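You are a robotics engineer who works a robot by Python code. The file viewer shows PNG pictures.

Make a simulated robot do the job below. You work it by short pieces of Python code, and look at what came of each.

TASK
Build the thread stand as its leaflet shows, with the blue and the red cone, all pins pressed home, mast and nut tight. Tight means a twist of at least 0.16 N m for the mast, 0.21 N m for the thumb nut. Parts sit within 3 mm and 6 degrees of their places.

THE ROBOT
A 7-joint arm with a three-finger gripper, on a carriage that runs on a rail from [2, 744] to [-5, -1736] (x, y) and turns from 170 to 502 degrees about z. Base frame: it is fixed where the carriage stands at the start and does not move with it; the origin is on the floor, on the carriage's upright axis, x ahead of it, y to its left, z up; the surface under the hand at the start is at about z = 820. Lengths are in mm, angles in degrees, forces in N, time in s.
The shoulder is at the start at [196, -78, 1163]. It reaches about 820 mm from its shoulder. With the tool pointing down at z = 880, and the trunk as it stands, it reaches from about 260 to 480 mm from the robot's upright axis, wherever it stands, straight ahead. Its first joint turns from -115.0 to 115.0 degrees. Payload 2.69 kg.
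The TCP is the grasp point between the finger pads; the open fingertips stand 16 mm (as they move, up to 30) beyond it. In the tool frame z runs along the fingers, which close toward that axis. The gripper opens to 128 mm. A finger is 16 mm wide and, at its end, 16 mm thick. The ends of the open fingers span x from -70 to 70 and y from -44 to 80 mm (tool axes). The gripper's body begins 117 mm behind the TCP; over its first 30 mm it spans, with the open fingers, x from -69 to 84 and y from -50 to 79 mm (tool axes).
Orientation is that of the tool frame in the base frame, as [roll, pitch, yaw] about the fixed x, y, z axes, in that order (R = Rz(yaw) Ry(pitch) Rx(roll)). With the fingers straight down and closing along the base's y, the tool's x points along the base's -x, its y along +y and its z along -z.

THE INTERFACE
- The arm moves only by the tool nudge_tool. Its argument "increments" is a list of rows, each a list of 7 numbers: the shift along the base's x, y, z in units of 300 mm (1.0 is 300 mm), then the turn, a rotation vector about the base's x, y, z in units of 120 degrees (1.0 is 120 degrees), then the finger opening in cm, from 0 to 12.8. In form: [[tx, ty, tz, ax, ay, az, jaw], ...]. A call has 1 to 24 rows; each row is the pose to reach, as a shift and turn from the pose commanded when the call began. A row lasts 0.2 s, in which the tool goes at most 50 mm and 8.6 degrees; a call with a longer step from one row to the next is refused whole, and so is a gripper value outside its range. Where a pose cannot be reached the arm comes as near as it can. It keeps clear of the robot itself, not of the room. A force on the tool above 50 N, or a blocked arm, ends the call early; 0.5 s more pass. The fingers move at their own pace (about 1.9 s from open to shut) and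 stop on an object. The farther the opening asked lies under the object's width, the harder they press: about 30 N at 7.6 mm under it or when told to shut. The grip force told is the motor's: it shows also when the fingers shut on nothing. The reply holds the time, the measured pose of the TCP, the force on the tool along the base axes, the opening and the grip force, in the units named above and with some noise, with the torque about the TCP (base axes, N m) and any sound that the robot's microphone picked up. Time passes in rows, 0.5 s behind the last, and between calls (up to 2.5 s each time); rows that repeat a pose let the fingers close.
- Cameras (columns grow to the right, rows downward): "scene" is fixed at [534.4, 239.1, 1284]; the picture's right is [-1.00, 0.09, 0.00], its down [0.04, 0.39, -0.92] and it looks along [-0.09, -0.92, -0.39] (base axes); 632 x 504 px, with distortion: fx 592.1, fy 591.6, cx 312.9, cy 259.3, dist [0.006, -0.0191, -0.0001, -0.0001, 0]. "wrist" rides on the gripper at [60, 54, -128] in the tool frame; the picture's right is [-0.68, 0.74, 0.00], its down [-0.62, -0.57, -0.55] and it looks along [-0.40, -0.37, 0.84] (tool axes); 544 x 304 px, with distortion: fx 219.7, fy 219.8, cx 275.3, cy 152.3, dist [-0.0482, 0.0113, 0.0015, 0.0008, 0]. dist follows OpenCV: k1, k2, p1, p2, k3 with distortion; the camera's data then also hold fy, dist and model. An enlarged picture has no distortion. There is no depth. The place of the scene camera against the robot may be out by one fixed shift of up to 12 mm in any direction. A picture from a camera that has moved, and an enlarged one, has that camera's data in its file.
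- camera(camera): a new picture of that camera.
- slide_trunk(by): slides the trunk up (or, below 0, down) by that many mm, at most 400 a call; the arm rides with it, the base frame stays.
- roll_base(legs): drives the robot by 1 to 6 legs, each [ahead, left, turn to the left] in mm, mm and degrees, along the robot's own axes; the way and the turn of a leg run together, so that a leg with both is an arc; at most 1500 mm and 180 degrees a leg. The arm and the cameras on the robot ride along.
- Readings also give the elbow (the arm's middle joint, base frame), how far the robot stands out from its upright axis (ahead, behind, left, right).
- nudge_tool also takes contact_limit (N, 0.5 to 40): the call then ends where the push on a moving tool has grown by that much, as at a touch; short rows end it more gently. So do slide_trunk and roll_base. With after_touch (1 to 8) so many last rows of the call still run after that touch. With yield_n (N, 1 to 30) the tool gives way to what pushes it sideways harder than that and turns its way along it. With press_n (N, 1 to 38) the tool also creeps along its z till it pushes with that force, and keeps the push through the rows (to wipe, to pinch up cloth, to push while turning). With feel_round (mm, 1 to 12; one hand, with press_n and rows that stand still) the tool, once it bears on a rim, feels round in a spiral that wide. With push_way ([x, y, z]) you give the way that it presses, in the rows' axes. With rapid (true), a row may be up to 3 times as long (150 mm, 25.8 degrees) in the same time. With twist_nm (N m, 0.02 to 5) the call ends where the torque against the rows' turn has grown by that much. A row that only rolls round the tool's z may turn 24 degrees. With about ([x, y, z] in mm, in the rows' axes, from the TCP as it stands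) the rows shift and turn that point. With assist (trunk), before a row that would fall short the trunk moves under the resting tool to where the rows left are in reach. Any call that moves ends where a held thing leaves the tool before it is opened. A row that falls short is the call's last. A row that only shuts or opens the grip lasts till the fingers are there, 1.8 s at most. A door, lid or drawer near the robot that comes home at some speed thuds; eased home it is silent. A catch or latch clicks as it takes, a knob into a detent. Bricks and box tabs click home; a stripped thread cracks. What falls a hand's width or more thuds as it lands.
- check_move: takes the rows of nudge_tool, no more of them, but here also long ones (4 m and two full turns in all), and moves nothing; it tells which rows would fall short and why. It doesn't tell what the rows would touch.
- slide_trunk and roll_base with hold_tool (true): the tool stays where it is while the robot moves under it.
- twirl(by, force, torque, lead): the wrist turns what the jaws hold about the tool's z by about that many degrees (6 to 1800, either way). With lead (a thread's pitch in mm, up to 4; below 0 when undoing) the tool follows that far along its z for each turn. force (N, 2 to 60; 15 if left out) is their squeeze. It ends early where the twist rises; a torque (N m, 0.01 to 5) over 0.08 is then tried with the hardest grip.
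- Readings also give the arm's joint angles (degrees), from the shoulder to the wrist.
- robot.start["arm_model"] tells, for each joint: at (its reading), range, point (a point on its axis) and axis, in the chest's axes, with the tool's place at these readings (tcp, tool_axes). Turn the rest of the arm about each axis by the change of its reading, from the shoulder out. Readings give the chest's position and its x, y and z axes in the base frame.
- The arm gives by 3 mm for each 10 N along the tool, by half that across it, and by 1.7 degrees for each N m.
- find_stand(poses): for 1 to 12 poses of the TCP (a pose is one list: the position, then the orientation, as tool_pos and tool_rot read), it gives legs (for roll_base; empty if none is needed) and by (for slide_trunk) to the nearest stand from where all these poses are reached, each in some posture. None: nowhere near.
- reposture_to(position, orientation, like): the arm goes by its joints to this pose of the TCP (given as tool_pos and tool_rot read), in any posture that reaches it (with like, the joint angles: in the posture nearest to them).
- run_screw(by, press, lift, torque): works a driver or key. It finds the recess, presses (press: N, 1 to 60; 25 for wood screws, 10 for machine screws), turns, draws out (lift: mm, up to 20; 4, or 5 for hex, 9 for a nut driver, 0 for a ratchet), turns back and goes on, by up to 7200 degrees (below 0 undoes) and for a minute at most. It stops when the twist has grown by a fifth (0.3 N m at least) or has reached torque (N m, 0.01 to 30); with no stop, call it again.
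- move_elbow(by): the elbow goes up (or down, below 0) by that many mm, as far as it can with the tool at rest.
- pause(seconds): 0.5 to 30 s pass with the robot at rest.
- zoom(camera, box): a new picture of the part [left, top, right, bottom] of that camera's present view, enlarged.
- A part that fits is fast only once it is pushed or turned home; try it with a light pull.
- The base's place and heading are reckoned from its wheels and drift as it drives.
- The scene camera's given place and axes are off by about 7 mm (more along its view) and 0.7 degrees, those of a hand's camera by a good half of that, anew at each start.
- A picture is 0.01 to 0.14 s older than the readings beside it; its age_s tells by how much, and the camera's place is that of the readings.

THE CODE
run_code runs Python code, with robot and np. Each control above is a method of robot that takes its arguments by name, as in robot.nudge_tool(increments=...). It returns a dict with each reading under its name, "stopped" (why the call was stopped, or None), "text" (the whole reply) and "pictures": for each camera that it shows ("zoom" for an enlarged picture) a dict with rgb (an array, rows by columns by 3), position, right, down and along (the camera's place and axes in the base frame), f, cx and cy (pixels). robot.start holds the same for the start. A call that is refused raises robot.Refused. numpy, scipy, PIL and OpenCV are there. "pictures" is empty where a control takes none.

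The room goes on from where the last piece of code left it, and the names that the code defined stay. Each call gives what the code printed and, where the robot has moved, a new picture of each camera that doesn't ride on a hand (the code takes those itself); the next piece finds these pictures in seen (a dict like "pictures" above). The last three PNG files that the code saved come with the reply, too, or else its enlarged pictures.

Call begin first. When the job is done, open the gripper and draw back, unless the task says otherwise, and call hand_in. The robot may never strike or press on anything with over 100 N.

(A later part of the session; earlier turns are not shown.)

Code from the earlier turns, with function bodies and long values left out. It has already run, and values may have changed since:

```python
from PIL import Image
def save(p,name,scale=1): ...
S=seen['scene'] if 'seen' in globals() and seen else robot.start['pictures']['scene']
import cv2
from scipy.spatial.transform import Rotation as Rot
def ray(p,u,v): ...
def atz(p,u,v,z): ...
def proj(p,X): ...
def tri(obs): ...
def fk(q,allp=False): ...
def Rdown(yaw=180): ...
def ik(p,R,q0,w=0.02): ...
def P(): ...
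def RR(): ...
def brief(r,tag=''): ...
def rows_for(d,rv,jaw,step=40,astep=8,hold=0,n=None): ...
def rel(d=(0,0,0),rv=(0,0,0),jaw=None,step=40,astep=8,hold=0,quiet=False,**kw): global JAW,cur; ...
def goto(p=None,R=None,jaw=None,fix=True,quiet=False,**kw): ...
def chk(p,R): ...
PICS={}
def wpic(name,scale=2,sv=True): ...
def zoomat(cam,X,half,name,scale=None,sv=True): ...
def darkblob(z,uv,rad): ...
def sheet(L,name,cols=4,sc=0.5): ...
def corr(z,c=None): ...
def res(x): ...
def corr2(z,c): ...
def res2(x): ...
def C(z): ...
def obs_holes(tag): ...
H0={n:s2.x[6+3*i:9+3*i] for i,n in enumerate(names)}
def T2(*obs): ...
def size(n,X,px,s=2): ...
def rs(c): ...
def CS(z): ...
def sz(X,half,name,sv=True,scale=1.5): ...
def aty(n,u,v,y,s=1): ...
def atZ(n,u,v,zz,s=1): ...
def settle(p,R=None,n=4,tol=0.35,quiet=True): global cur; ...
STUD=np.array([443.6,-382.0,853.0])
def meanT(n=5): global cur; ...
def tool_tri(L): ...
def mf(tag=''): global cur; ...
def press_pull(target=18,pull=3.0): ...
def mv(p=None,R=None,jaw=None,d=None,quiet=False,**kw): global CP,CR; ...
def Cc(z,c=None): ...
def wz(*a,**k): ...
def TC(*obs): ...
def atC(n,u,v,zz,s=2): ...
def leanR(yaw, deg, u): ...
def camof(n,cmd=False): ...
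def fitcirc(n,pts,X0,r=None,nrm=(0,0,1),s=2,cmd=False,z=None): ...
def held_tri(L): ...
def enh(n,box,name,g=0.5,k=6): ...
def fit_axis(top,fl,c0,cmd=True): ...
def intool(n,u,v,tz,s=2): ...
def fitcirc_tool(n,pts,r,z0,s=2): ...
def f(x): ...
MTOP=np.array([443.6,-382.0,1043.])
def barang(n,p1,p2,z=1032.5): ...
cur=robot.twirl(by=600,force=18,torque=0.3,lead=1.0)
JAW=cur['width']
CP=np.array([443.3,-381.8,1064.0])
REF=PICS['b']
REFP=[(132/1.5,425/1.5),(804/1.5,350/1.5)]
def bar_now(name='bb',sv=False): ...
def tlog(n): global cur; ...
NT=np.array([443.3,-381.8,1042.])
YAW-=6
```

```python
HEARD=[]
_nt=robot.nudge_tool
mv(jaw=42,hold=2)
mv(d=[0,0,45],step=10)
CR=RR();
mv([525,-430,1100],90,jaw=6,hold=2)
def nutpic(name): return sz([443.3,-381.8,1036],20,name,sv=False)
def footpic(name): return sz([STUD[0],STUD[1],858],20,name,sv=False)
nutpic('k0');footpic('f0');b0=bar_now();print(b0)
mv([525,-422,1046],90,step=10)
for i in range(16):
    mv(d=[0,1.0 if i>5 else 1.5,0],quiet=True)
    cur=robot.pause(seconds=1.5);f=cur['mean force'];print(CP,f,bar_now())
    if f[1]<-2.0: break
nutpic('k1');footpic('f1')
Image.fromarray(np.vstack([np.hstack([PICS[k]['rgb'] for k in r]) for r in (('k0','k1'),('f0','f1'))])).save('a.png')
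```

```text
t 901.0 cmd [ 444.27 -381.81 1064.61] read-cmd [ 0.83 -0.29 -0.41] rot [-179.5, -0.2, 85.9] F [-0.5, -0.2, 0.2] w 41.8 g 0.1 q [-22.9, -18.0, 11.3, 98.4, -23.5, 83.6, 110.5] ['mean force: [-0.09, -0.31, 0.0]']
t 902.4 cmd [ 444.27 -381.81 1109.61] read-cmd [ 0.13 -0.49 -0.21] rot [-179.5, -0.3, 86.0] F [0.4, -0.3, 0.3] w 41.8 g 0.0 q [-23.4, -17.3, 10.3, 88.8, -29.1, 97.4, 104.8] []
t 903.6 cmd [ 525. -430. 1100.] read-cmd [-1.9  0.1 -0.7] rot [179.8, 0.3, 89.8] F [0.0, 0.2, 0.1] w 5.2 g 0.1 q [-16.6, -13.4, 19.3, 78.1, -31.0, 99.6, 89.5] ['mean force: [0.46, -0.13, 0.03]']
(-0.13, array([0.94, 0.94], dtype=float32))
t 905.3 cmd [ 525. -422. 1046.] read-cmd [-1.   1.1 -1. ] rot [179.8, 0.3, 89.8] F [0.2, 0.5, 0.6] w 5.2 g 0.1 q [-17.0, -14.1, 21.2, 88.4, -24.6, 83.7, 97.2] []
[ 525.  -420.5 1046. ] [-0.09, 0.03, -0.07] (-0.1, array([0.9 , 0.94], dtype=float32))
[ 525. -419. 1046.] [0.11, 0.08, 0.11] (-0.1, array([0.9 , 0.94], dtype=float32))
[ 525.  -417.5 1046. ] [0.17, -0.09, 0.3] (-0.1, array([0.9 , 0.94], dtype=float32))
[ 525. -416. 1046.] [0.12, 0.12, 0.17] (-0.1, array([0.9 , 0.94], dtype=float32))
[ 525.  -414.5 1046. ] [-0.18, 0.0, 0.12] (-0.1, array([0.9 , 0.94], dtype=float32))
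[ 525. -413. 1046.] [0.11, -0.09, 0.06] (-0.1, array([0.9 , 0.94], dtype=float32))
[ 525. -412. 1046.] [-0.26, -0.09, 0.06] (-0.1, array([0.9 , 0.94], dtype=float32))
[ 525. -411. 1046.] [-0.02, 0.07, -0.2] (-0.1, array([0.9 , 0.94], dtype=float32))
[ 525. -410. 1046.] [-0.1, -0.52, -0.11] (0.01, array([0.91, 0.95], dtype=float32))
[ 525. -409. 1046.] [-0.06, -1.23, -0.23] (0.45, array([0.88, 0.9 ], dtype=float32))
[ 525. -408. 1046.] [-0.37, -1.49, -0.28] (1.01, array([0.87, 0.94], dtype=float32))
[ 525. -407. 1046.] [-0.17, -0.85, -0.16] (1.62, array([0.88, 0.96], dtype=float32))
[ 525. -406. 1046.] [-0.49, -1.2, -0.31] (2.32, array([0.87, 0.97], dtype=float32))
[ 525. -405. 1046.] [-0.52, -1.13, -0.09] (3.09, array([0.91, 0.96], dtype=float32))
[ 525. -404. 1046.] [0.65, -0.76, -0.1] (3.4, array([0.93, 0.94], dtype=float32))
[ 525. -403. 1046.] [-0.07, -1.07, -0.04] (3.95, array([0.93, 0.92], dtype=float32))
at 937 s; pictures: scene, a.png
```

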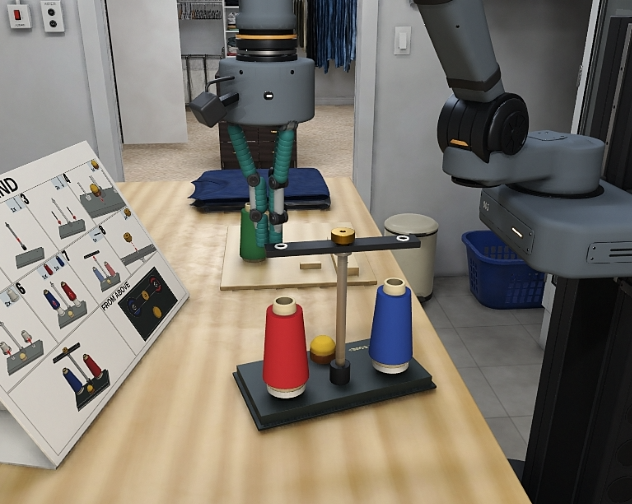

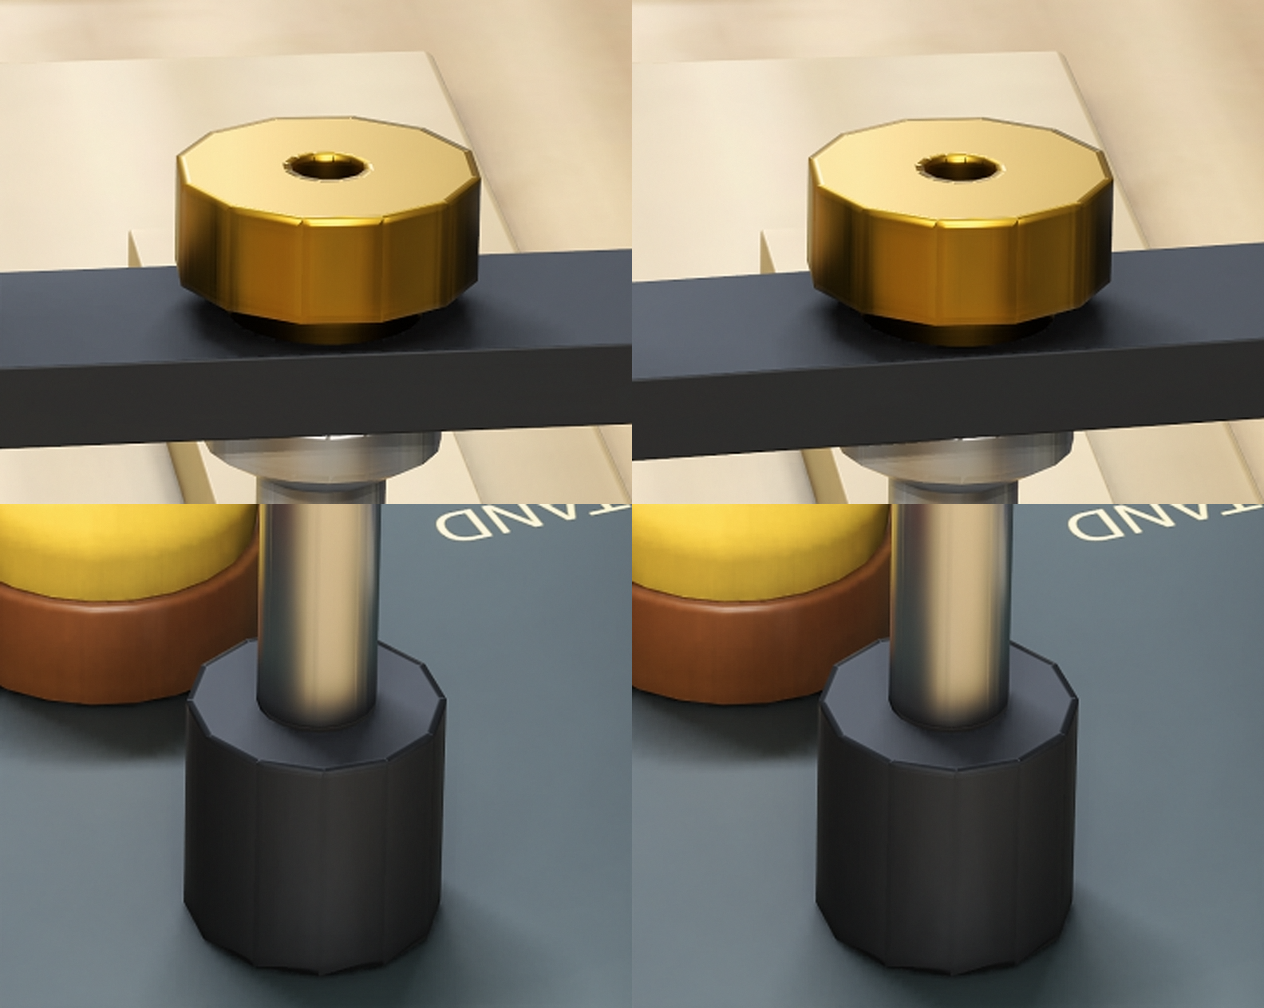

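```python
MC2=np.array([443.6,-382.0])
def barpose(a,gap=0,z=1046,side=-1):
    c,s_=np.cos(np.radians(a)),np.sin(np.radians(a));x,y=81.4,side*(28.3+gap)
    return np.array([MC2[0]+c*x-s_*y,MC2[1]+s_*x+c*y,z])
def slow(p,yaw,n=24,**kw):
    global cur,CP,CR
    R=Rdown(yaw);rv=np.degrees(Rot.from_matrix(R@CR.T).as_rotvec())
    cur=robot.nudge_tool(increments=[[float(x) for x in r] for r in rows_for(np.array(p)-CP,rv,JAW,n=n)],**kw)
    h=[l for l in cur['text'].split('\n') if l.startswith(('heard','out of','stopped'))]
    if h: print('  !!',h)
    if cur['stopped']: CP=P();CR=RR()
    else: CP=np.array(p,float);CR=R
    return cur
def push_to(target,a,rate=0.4,fmax=3.4):
    global cur
    b=bar_now()[0]
    for i in range(40):
        rem=target-b
        if rem<0.3: break
        da=min(rate*4.8,max(rem-0.15,0.25));a+=da
        slow(barpose(a),90+a,n=max(4,int(round(da/rate/0.2))))
        f=np.array(cur['ft_force']);b,sc=bar_now();print('a',round(a,1),'bar',b,sc,'F',f)
        if np.linalg.norm(f[:2])>fmax or cur['stopped'] or min(sc)<0.6: print('halt');break
    cur=robot.pause(seconds=1.5);print('rest F',cur['mean force'],bar_now())
    return a
A=5.0
mv(barpose(A),90+A,quiet=True)
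A=push_to(20.5,A)
nutpic('k2');footpic('f2')
Image.fromarray(np.vstack([np.hstack([PICS[k]['rgb'] for k in r]) for r in (('k1','k2'),('f1','f2'))])).save('a.png')
```

```text
a 6.9 bar 5.83 [0.95 0.97] F [ 0.7 -1.6 -0.4]
a 8.8 bar 7.27 [0.95 0.98] F [-0.1 -1.1 -0.1]
a 10.8 bar 9.16 [0.95 0.91] F [ 0.  -1.1 -0.7]
a 12.7 bar 10.89 [0.92 0.99] F [ 0.2 -0.9  0.4]
a 14.6 bar 13.08 [0.95 0.97] F [-0.2 -1.9 -0.8]
a 16.5 bar 14.53 [0.94 0.93] F [-0.3 -1.  -0.4]
a 18.4 bar 16.22 [0.96 0.96] F [ 0.9 -1.8  1.4]
a 20.4 bar 18.05 [0.94 0.98] F [-0.1 -2.3  0.1]
a 22.3 bar 20.14 [0.96 0.91] F [ 1.4 -1.2  1.6]
a 22.5 bar 20.45 [0.91 0.95] F [ 0.3 -1.5 -0.5]
rest F [-0.07, -1.45, 0.34] (21.07, array([0.94, 0.89], dtype=float32))
at 984 s; pictures: scene, a.png
```

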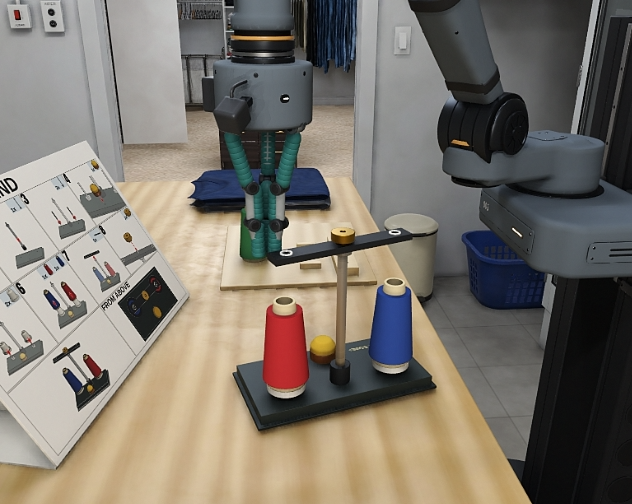

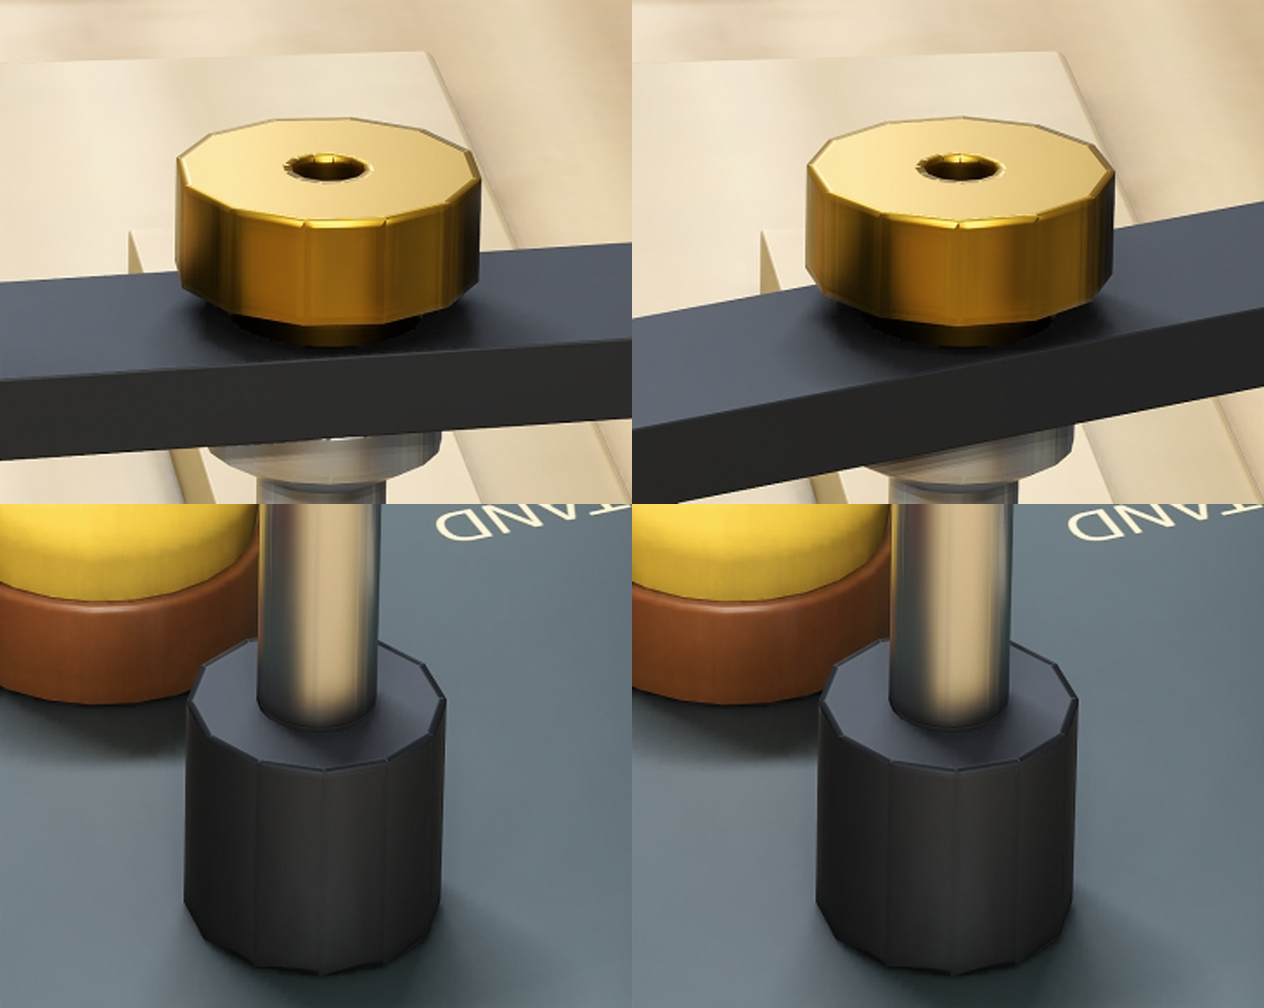

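```python
NZ=1064.3
NP=np.array([443.9,-381.8,NZ])
def to_nut(yaw):
    global YAW
    YAW=yaw
    mv([CP[0],CP[1],1100],step=12,quiet=True)
    mv([NP[0],NP[1],1100],yaw,jaw=42,hold=2,quiet=True)
    mv(NP,yaw,step=8,quiet=True)
    mv(jaw=31,hold=2,quiet=True);mv(jaw=15,hold=3)
def tighten(n,step=6,rate=1.25,Tstop=0.3,bstop=None):
    global YAW,cur
    for i in range(n):
        YAW-=step;slow(CP,YAW,n=min(24,int(round(step/rate/0.2))));t0=cur['torque'][2]
        cur=robot.pause(seconds=1.5)
        T,Fm=meanT(6);b,sc=bar_now();print(round(YAW,1),'T end',t0,'rest',round(T[2],3),'F',Fm,'w',cur['width'],'bar',b,sc)
        if np.linalg.norm(Fm)>1.2: mv(d=Fm*[0.1,0.1,0.2],quiet=True)
        if T[2]>Tstop or (bstop is not None and b<bstop): break
    return T[2],b
mv(barpose(A,8),90+A,quiet=True)
to_nut(170)
tighten(7,bstop=11)
```

```text
t 992.2 cmd [ 443.9 -381.8 1064.3] read-cmd [-0.7 -0.5 -0.6] rot [179.8, 0.3, 170.1] F [-2.6, 1.3, 0.0] w 26.7 g 30.3 q [-12.1, -34.0, 13.1, 96.0, -24.2, 83.7, 31.7] ['mean force: [-1.66, 0.08, 0.12]']
164 T end 0.28 rest 0.105 F [-2.45 -0.21  0.12] w 26.4 bar 19.75 [0.98 0.9 ]
158 T end 0.28 rest 0.118 F [-2.78 -0.17 -0.17] w 26.8 bar 18.07 [0.93 0.93]
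152 T end 0.44 rest 0.13 F [-2.56  0.14  0.  ] w 26.4 bar 16.12 [0.94 0.97]
146 T end 0.4 rest 0.152 F [-2.38  1.95 -0.05] w 26.4 bar 14.12 [0.92 0.93]
140 T end 0.33 rest 0.113 F [0.35 0.28 3.02] w 26.4 bar 12.29 [0.96 0.98]
134 T end 0.38 rest 0.135 F [-0.81 -0.58 -0.05] w 26.4 bar 10.58 [0.92 0.93]
at 1051 s; pictures: scene, 1259_zoom.png, 1269_zoom.png, 1279_zoom.png
```

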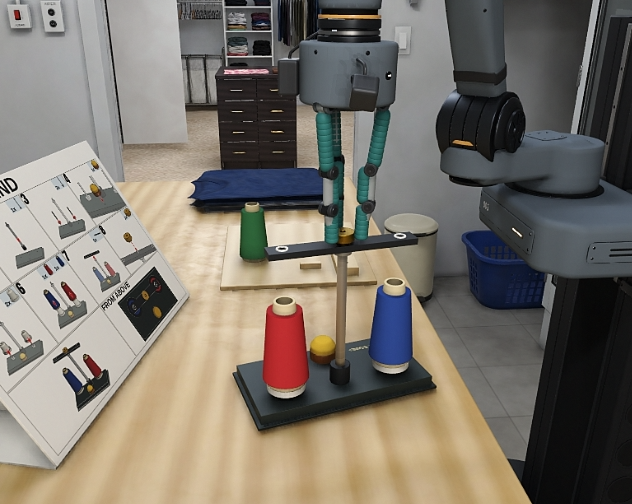

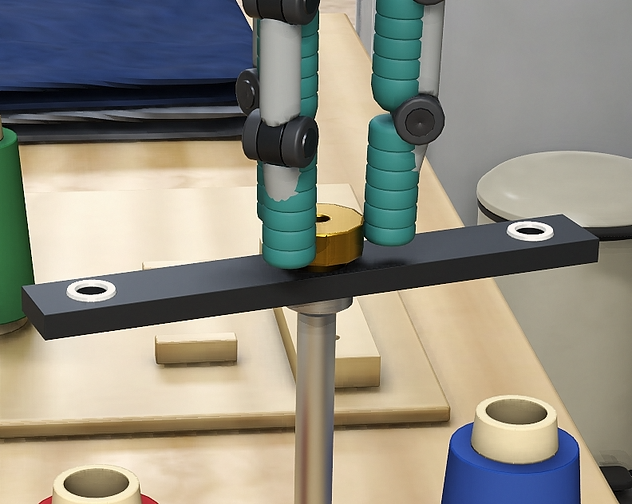

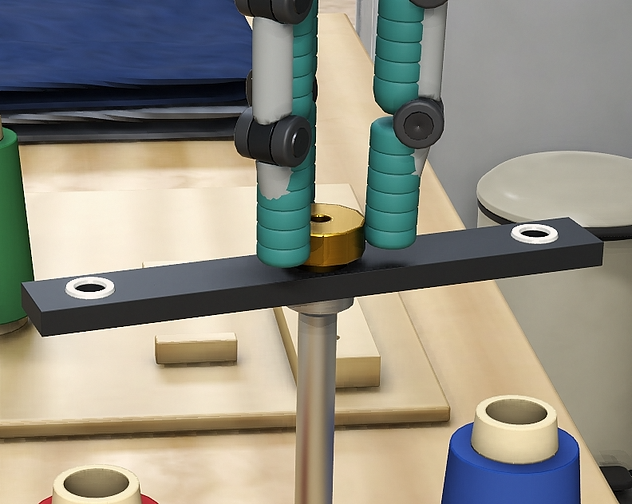

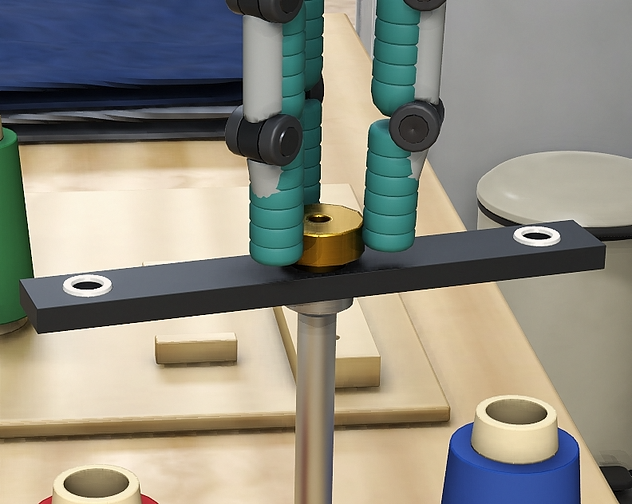

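```python
NP[:2]=CP[:2];print(CP)
mv(jaw=42,hold=2,quiet=True)
mv([CP[0],CP[1],1105],step=12,quiet=True)
nutpic('k3');footpic('f3');print(bar_now())
Image.fromarray(np.vstack([np.hstack([PICS[k]['rgb'] for k in r]) for r in (('k2','k3'),('f2','f3'))])).save('a.png')
```

```text
[ 442.92 -381.6  1064.88]
(10.48, array([0.98, 0.94], dtype=float32))
at 1053 s; pictures: scene, a.png
```

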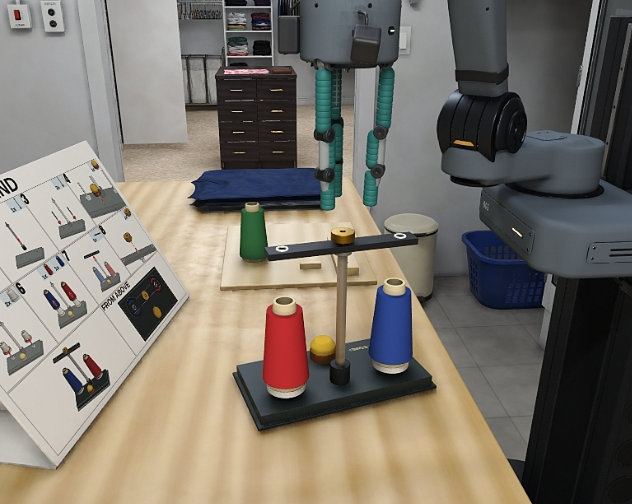

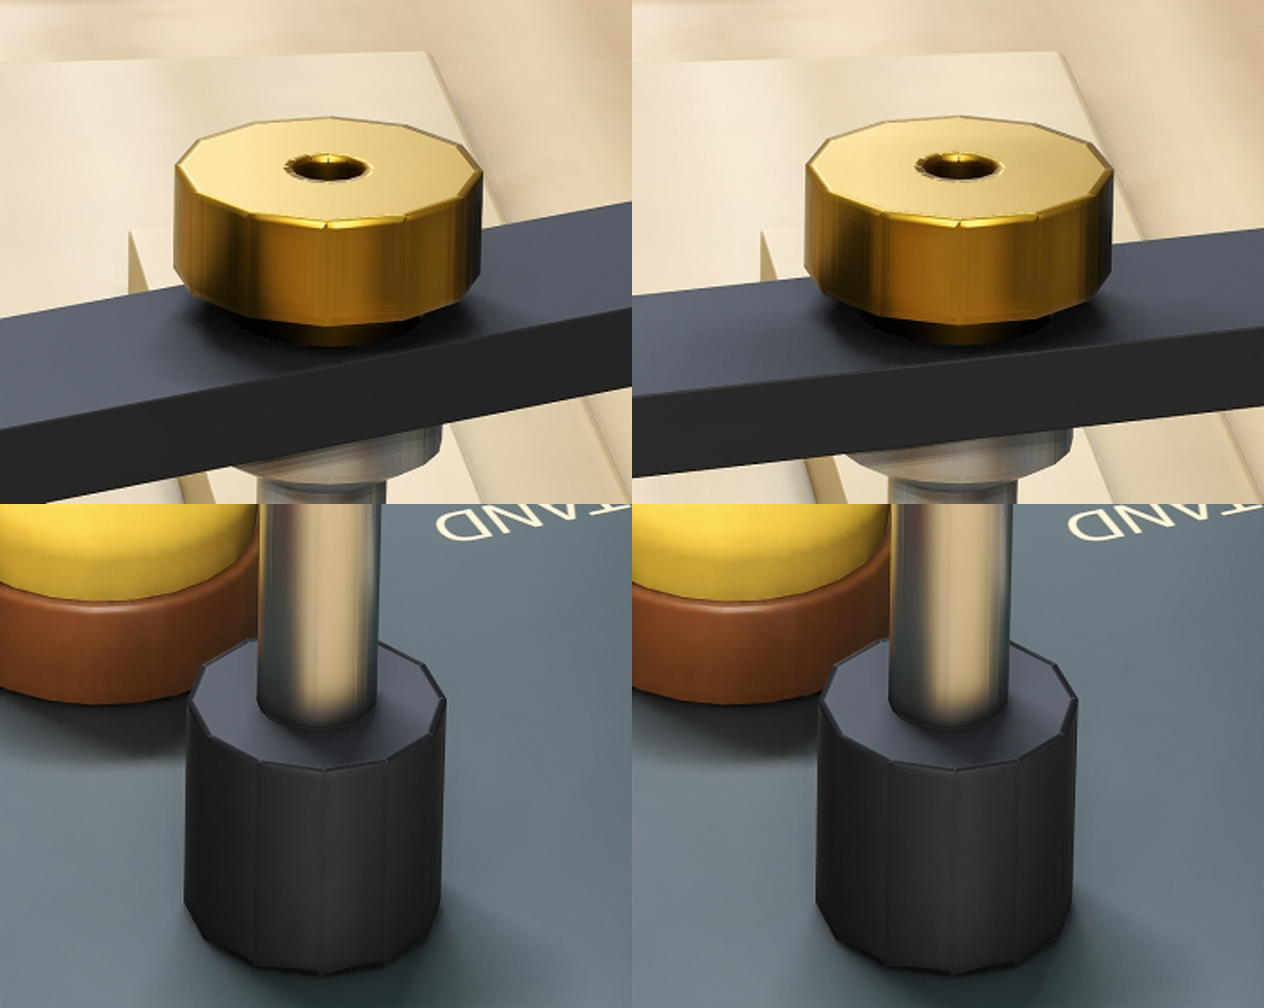

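```python
def to_bar():
    b=bar_now()[0]
    mv([CP[0],CP[1],1105],step=12,quiet=True)
    mv(barpose(b,9,1100),90+b,jaw=6,hold=2,quiet=True)
    mv(barpose(b,9),90+b,step=10,quiet=True)
    mv(barpose(b,2),90+b,step=1,quiet=True)
    slow(barpose(b),90+b,n=12)
    return b
def off_bar(a): mv(barpose(a,9),90+a,step=3,quiet=True)
def off_nut():
    global NP
    NP[:2]=CP[:2]
    mv(jaw=42,hold=2,quiet=True);mv([CP[0],CP[1],1105],step=12,quiet=True)
A=to_bar();A=push_to(30,A);off_bar(A)
nutpic('k4')
to_nut(200);print('gripped',meanT(6))
tighten(12,step=6,rate=1.25,Tstop=0.26,bstop=12)
off_nut()
nutpic('k5');footpic('f5');print(bar_now())
Image.fromarray(np.vstack([np.hstack([PICS[k]['rgb'] for k in r]) for r in (('k4','k5'),('f3','f5'))])).save('a.png')
```

```text
a 12.4 bar 11.22 [0.94 0.94] F [-0.7 -1.7 -0.4]
a 14.3 bar 12.87 [0.9  0.99] F [1.1 0.2 0.7]
a 16.2 bar 14.24 [0.91 0.92] F [-0.4 -2.1 -0.2]
a 18.2 bar 16.28 [0.92 0.96] F [-0.6 -1.   0.2]
a 20.1 bar 18.39 [0.94 0.98] F [-0.4 -1.   0.6]
a 22.0 bar 19.86 [0.94 0.96] F [ 0.9 -0.6  0.9]
a 23.9 bar 21.82 [0.95 0.97] F [-0.8 -1.2  0. ]
a 25.8 bar 23.88 [0.93 0.89] F [ 0.  -0.4  0.9]
a 27.8 bar 25.43 [0.94 0.92] F [ 1.2 -0.7 -0.9]
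a 29.7 bar 27.39 [0.9  0.92] F [ 0.8 -1.6 -0.3]
a 31.6 bar 29.43 [0.91 0.94] F [ 0.  -1.   1.9]
a 32.0 bar 29.43 [0.92 0.94] F [0.1 0.4 0.1]
a 32.4 bar 29.75 [0.92 0.93] F [ 1.3 -0.8 -0.5]
rest F [1.1, -0.79, 0.01] (30.19, array([0.91, 0.91], dtype=float32))
t 1127.6 cmd [ 442.92 -381.6  1064.3 ] read-cmd [ 1.28  0.3  -0.8 ] rot [-179.9, 0.3, -160.4] F [1.0, -2.0, -0.7] w 26.5 g 29.9 q [-11.3, -35.4, 13.6, 95.4, -24.5, 84.1, 2.7] ['mean force: [0.48, -1.23, 0.07]']
gripped (array([-0.02, -0.02, -0.02]), array([ 0.67, -2.41, -0.09]))
194 T end 0.34 rest 0.125 F [-0.67 -2.6  -0.09] w 26.5 bar 29.03 [0.92 0.91]
188 T end 0.36 rest 0.135 F [-0.02 -0.19 -0.01] w 26.5 bar 27.08 [0.94 0.91]
182 T end 0.42 rest 0.14 F [0.09 0.09 0.05] w 26.5 bar 25.13 [0.93 0.9 ]
176 T end 0.29 rest 0.138 F [-0.48  1.8   0.05] w 26.5 bar 23.29 [0.95 0.89]
170 T end 0.37 rest 0.145 F [-0.35  2.53  0.03] w 26.5 bar 21.54 [0.94 0.9 ]
164 T end 0.23 rest 0.145 F [ 2.52 -0.52  0.18] w 26.5 bar 19.65 [0.97 0.97]
158 T end 0.37 rest 0.148 F [ 1.92 -0.59  0.07] w 26.5 bar 18.21 [0.97 0.98]
152 T end 0.47 rest 0.15 F [0.27 2.4  0.04] w 26.5 bar 16.86 [0.95 0.93]
146 T end 0.27 rest 0.158 F [2.69 0.11 0.02] w 26.5 bar 15.77 [0.94 0.99]
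140 T end 0.41 rest 0.25 F [ 2.62 -0.34 -0.1 ] w 26.5 bar 14.45 [0.93 0.97]
134 T end 0.4 rest 0.353 F [-0.15 -0.36  0.13] w 26.5 bar 14.51 [0.95 0.95]
(14.62, array([0.97, 0.91], dtype=float32))
at 1242 s; pictures: scene, a.png
```

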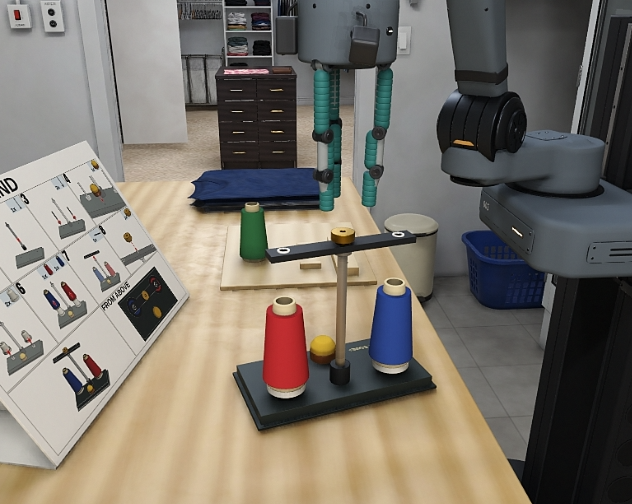

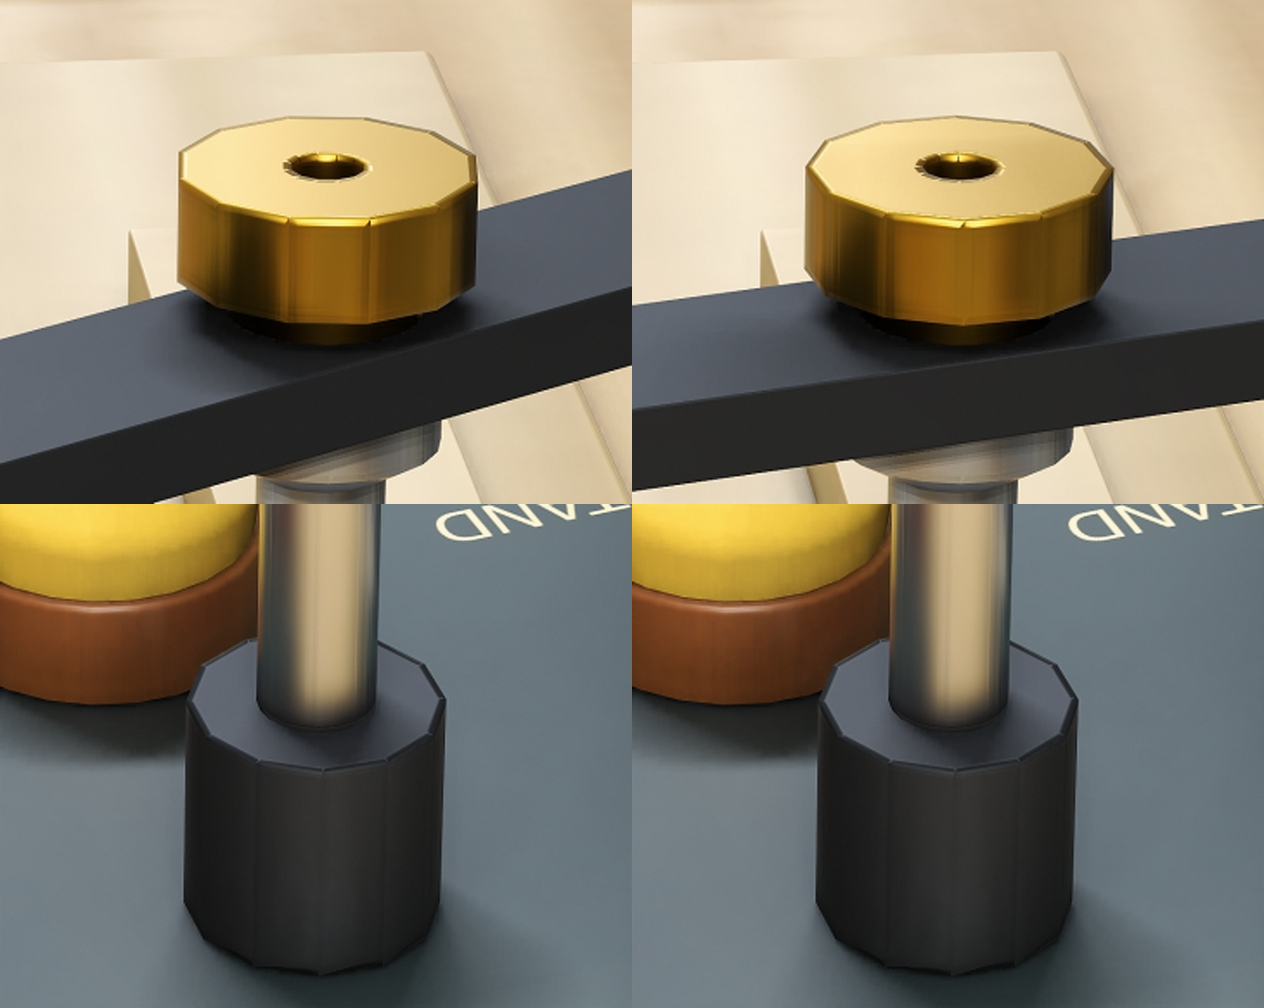

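```python
to_nut(170);print('gripped',meanT(4))
tighten(13,step=3,rate=1.25,Tstop=0.43,bstop=12.8)
off_nut()
nutpic('k6');footpic('f6');print(bar_now())
Image.fromarray(np.vstack([np.hstack([PICS[k]['rgb'] for k in r]) for r in (('k5','k6'),('f5','f6'))])).save('a.png')
```

```text
t 1247.4 cmd [ 443.77 -381.32 1064.3 ] read-cmd [-0.17 -2.18 -1.7 ] rot [180.0, 0.1, 169.8] F [-1.7, -2.2, 0.0] w 26.8 g 29.4 q [-12.4, -33.5, 13.4, 95.8, -24.1, 83.7, 31.8] ['mean force: [-1.43, -1.23, 0.01]']
gripped (array([-0.01,  0.01,  0.09]), array([-1.89, -2.  , -0.17]))
167 T end 0.52 rest 0.43 F [-0.68 -2.89  0.14] w 26.8 bar 14.58 [0.99 0.98]
164 T end 0.46 rest 0.397 F [-2.58 -0.54 -0.1 ] w 26.8 bar 14.67 [0.98 0.91]
161 T end 0.48 rest 0.357 F [-2.77 -0.69 -0.57] w 26.8 bar 14.6 [0.98 0.91]
158 T end 0.44 rest 0.222 F [-0.5  -0.38  0.03] w 26.8 bar 14.53 [0.96 0.94]
155 T end 0.42 rest 0.255 F [-2.88 -0.23 -0.13] w 26.5 bar 14.58 [0.98 0.91]
152 T end 0.46 rest 0.347 F [-0.2   2.11  0.09] w 26.5 bar 14.32 [0.98 0.95]
149 T end 0.4 rest 0.36 F [0.47 2.15 0.19] w 26.5 bar 14.27 [0.98 0.97]
146 T end 0.35 rest 0.327 F [1.88 2.67 0.37] w 26.5 bar 14.17 [0.97 0.98]
143 T end 0.23 rest 0.21 F [0.33 0.08 0.23] w 25.4 bar 14.27 [0.97 0.98]
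140 T end 0.33 rest 0.287 F [ 2.66 -0.31  0.59] w 26.5 bar 14.15 [0.98 0.98]
137 T end 0.49 rest 0.412 F [ 0.16 -2.65  0.29] w 26.5 bar 14.28 [0.92 0.97]
134 T end 0.49 rest 0.392 F [ 0.43 -0.46  0.29] w 26.5 bar 14.16 [0.98 0.98]
131 T end 0.44 rest 0.342 F [ 0.02 -0.57  0.05] w 26.5 bar 14.24 [0.95 0.98]
(14.29, array([0.96, 0.98], dtype=float32))
at 1348 s; pictures: scene, a.png
```

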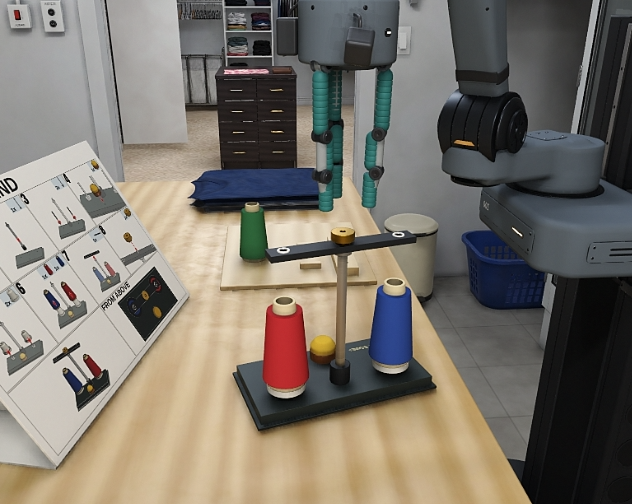

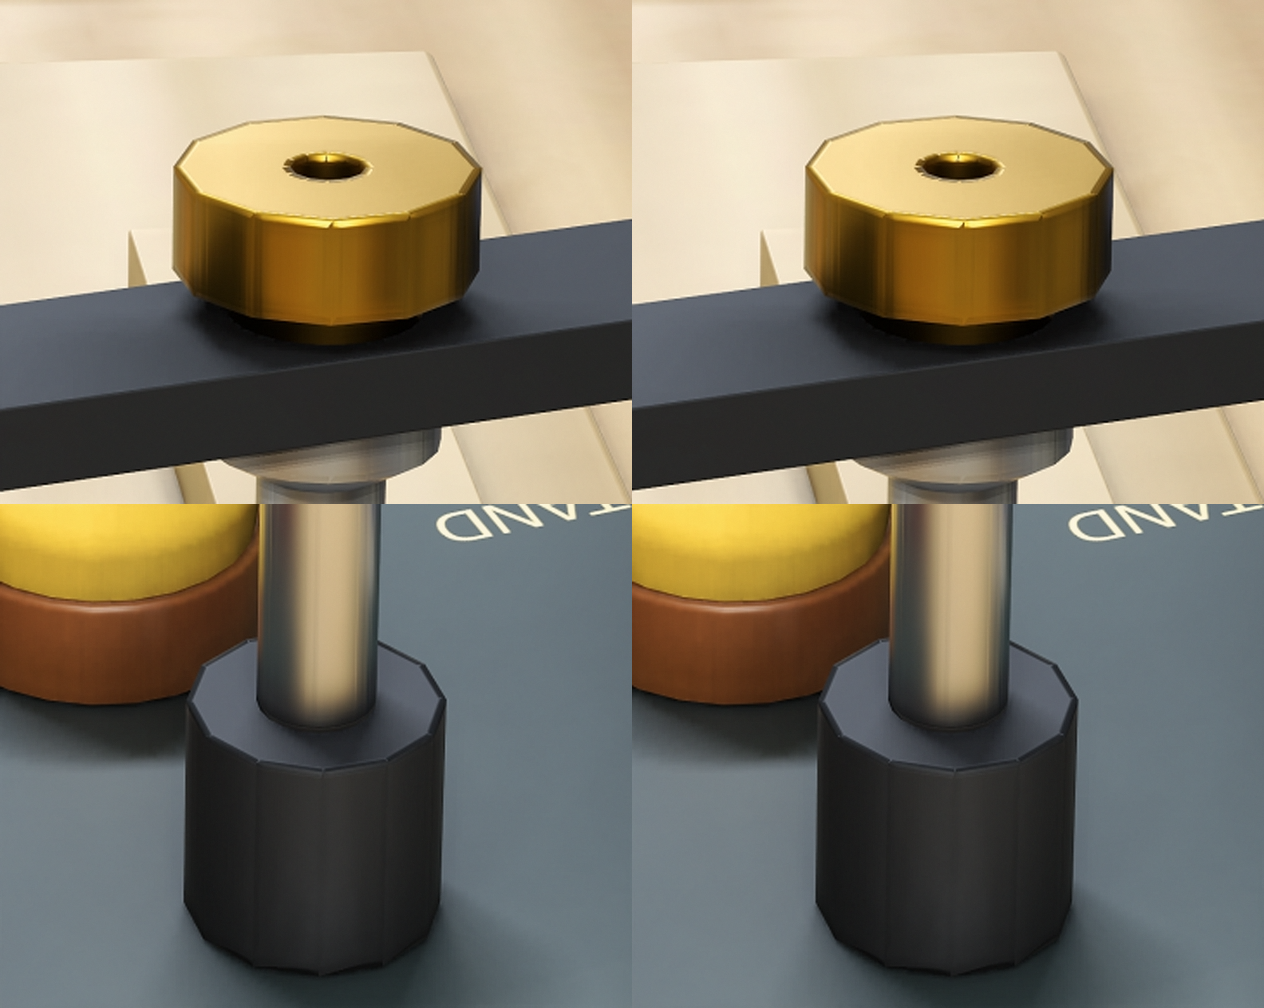

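```python
mv([443.6,-382,1130],135,jaw=128,hold=3,step=12)
print(chk([455,-455,1140],135))
mv([452,-462,1135],135,step=25,hold=2)
cur=robot.pause(seconds=1)
wz([443.6,-382,1000],80,'top')
mv([500,-640,1130],180)
sz([443.6,-382,935],125,'fin')
Image.fromarray(np.hstack([S['rgb'],robot.camera(camera='scene')['pictures']['scene']['rgb']])).save('cmp.png')
brief(cur)
```

```text
t 1348.9 cmd [ 443.6 -382.  1130. ] read-cmd [-0.8 -0.6  0.1] rot [179.7, 0.2, 134.9] F [0.4, 0.3, 0.4] w 128.4 g 0.0 q [-18.1, -25.7, 10.8, 83.4, -32.5, 103.3, 56.4] ['mean force: [-0.06, -0.47, 0.19]']
every row is in reach
t 1350.1 cmd [ 452. -462. 1135.] read-cmd [ 0.   1.4 -1.1] rot [179.7, 0.1, 134.9] F [-0.5, 0.0, 0.4] w 128.4 g 0.1 q [-10.0, -25.0, 3.7, 91.5, -31.7, 101.9, 48.2] ['mean force: [0.15, -0.35, -0.27]']
t 1352.9 cmd [ 500. -640. 1130.] read-cmd [ 1.   1.1 -1.6] rot [179.8, 0.4, 179.9] F [-0.7, 1.3, -0.5] w 128.4 g 0.2 q [16.0, -27.1, 5.0, 91.2, -30.8, 100.4, -19.9] []
 t 1352.9 pos [501.0, -638.9, 1128.4] rot [179.8, 0.4, 179.9] F [-0.7, 1.3, -0.5] T [-0.08, -0.03, 0.01] w 128.4 g 0.2 q [16.0, -27.1, 5.0, 91.2, -30.8, 100.4, -19.9] 
   > joints allow a turn about the tool's z of: [210.0, -150.0]
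at 1353 s; pictures: scene, top.png, fin.png, cmp.png
```

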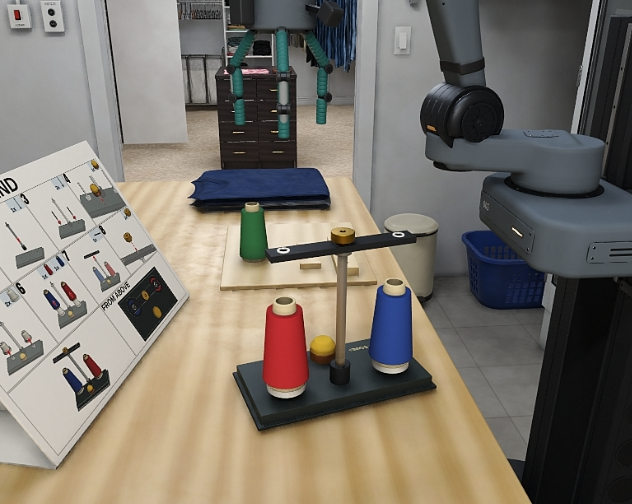

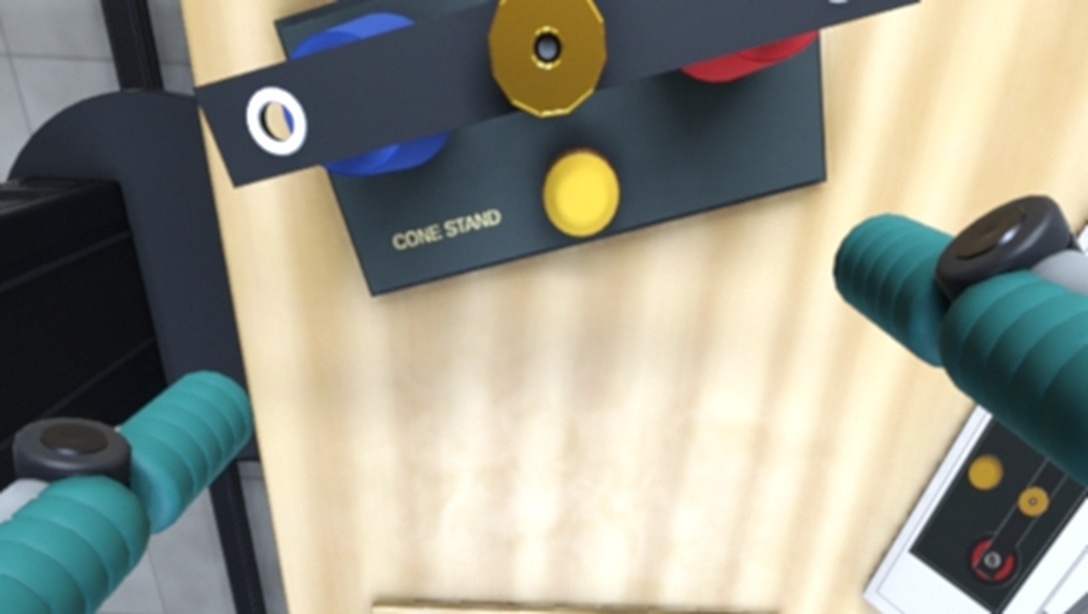

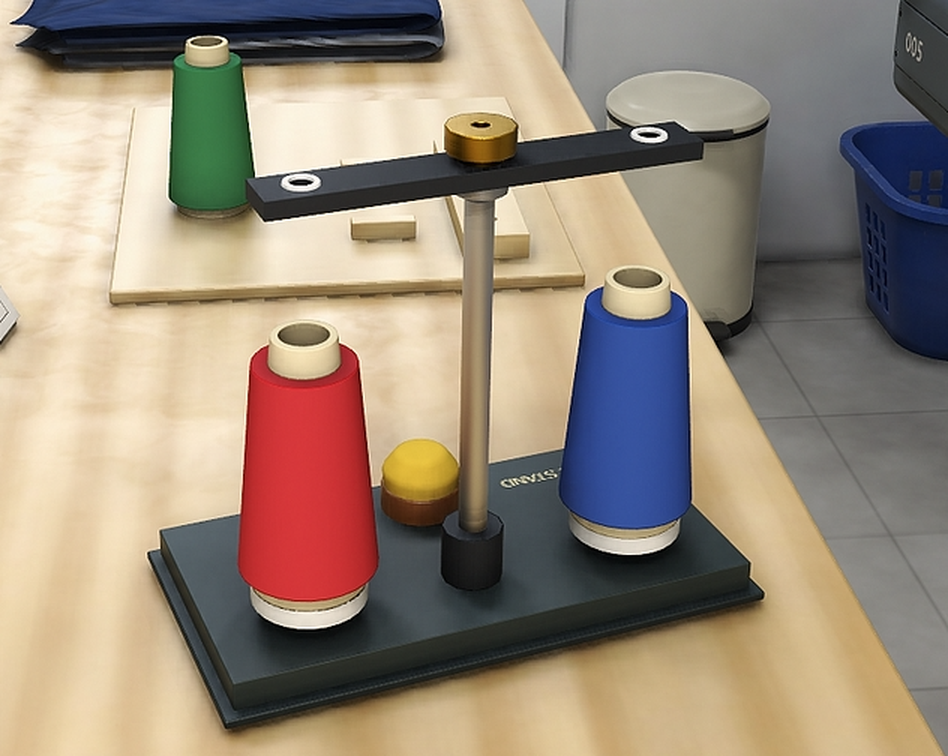

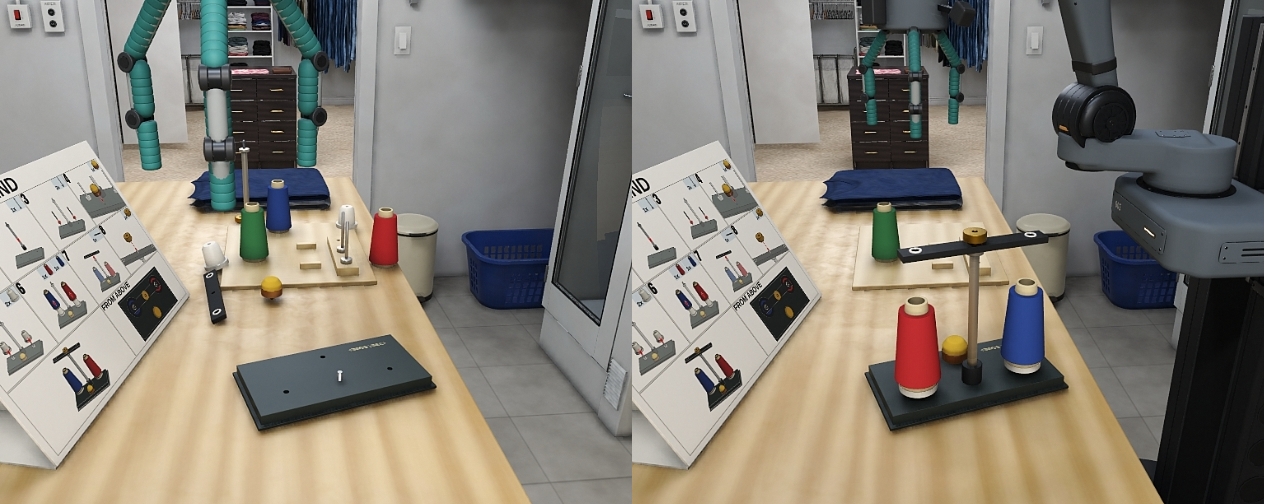

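```python
def ang(p,q): d=q-p;return np.degrees(np.arctan2(d[1],d[0]))
print('bar',ang(atZ('top',235,186,1029,2),atZ('top',918,2,1029,2)),'plate',ang(atZ('top',373,295,840,2),atZ('top',826,180,840,2)))
print('red top',aty('fin',303,334,H0['hX'][1],1.5),H0['hX'],'blue top',aty('fin',637,277,H0['hN'][1],1.5),H0['hN'])
```

```text
bar 15.036028568751577 plate 15.483891569660578
red top [ 513.58 -362.48  968.22] [ 513.28 -362.48  839.29] blue top [ 373.72 -401.7   967.58] [ 373.92 -401.7   839.2 ]
at 1353 s; pictures: none, as the robot has not moved
```

Request:
hand_in()

```text
Handed in.
```

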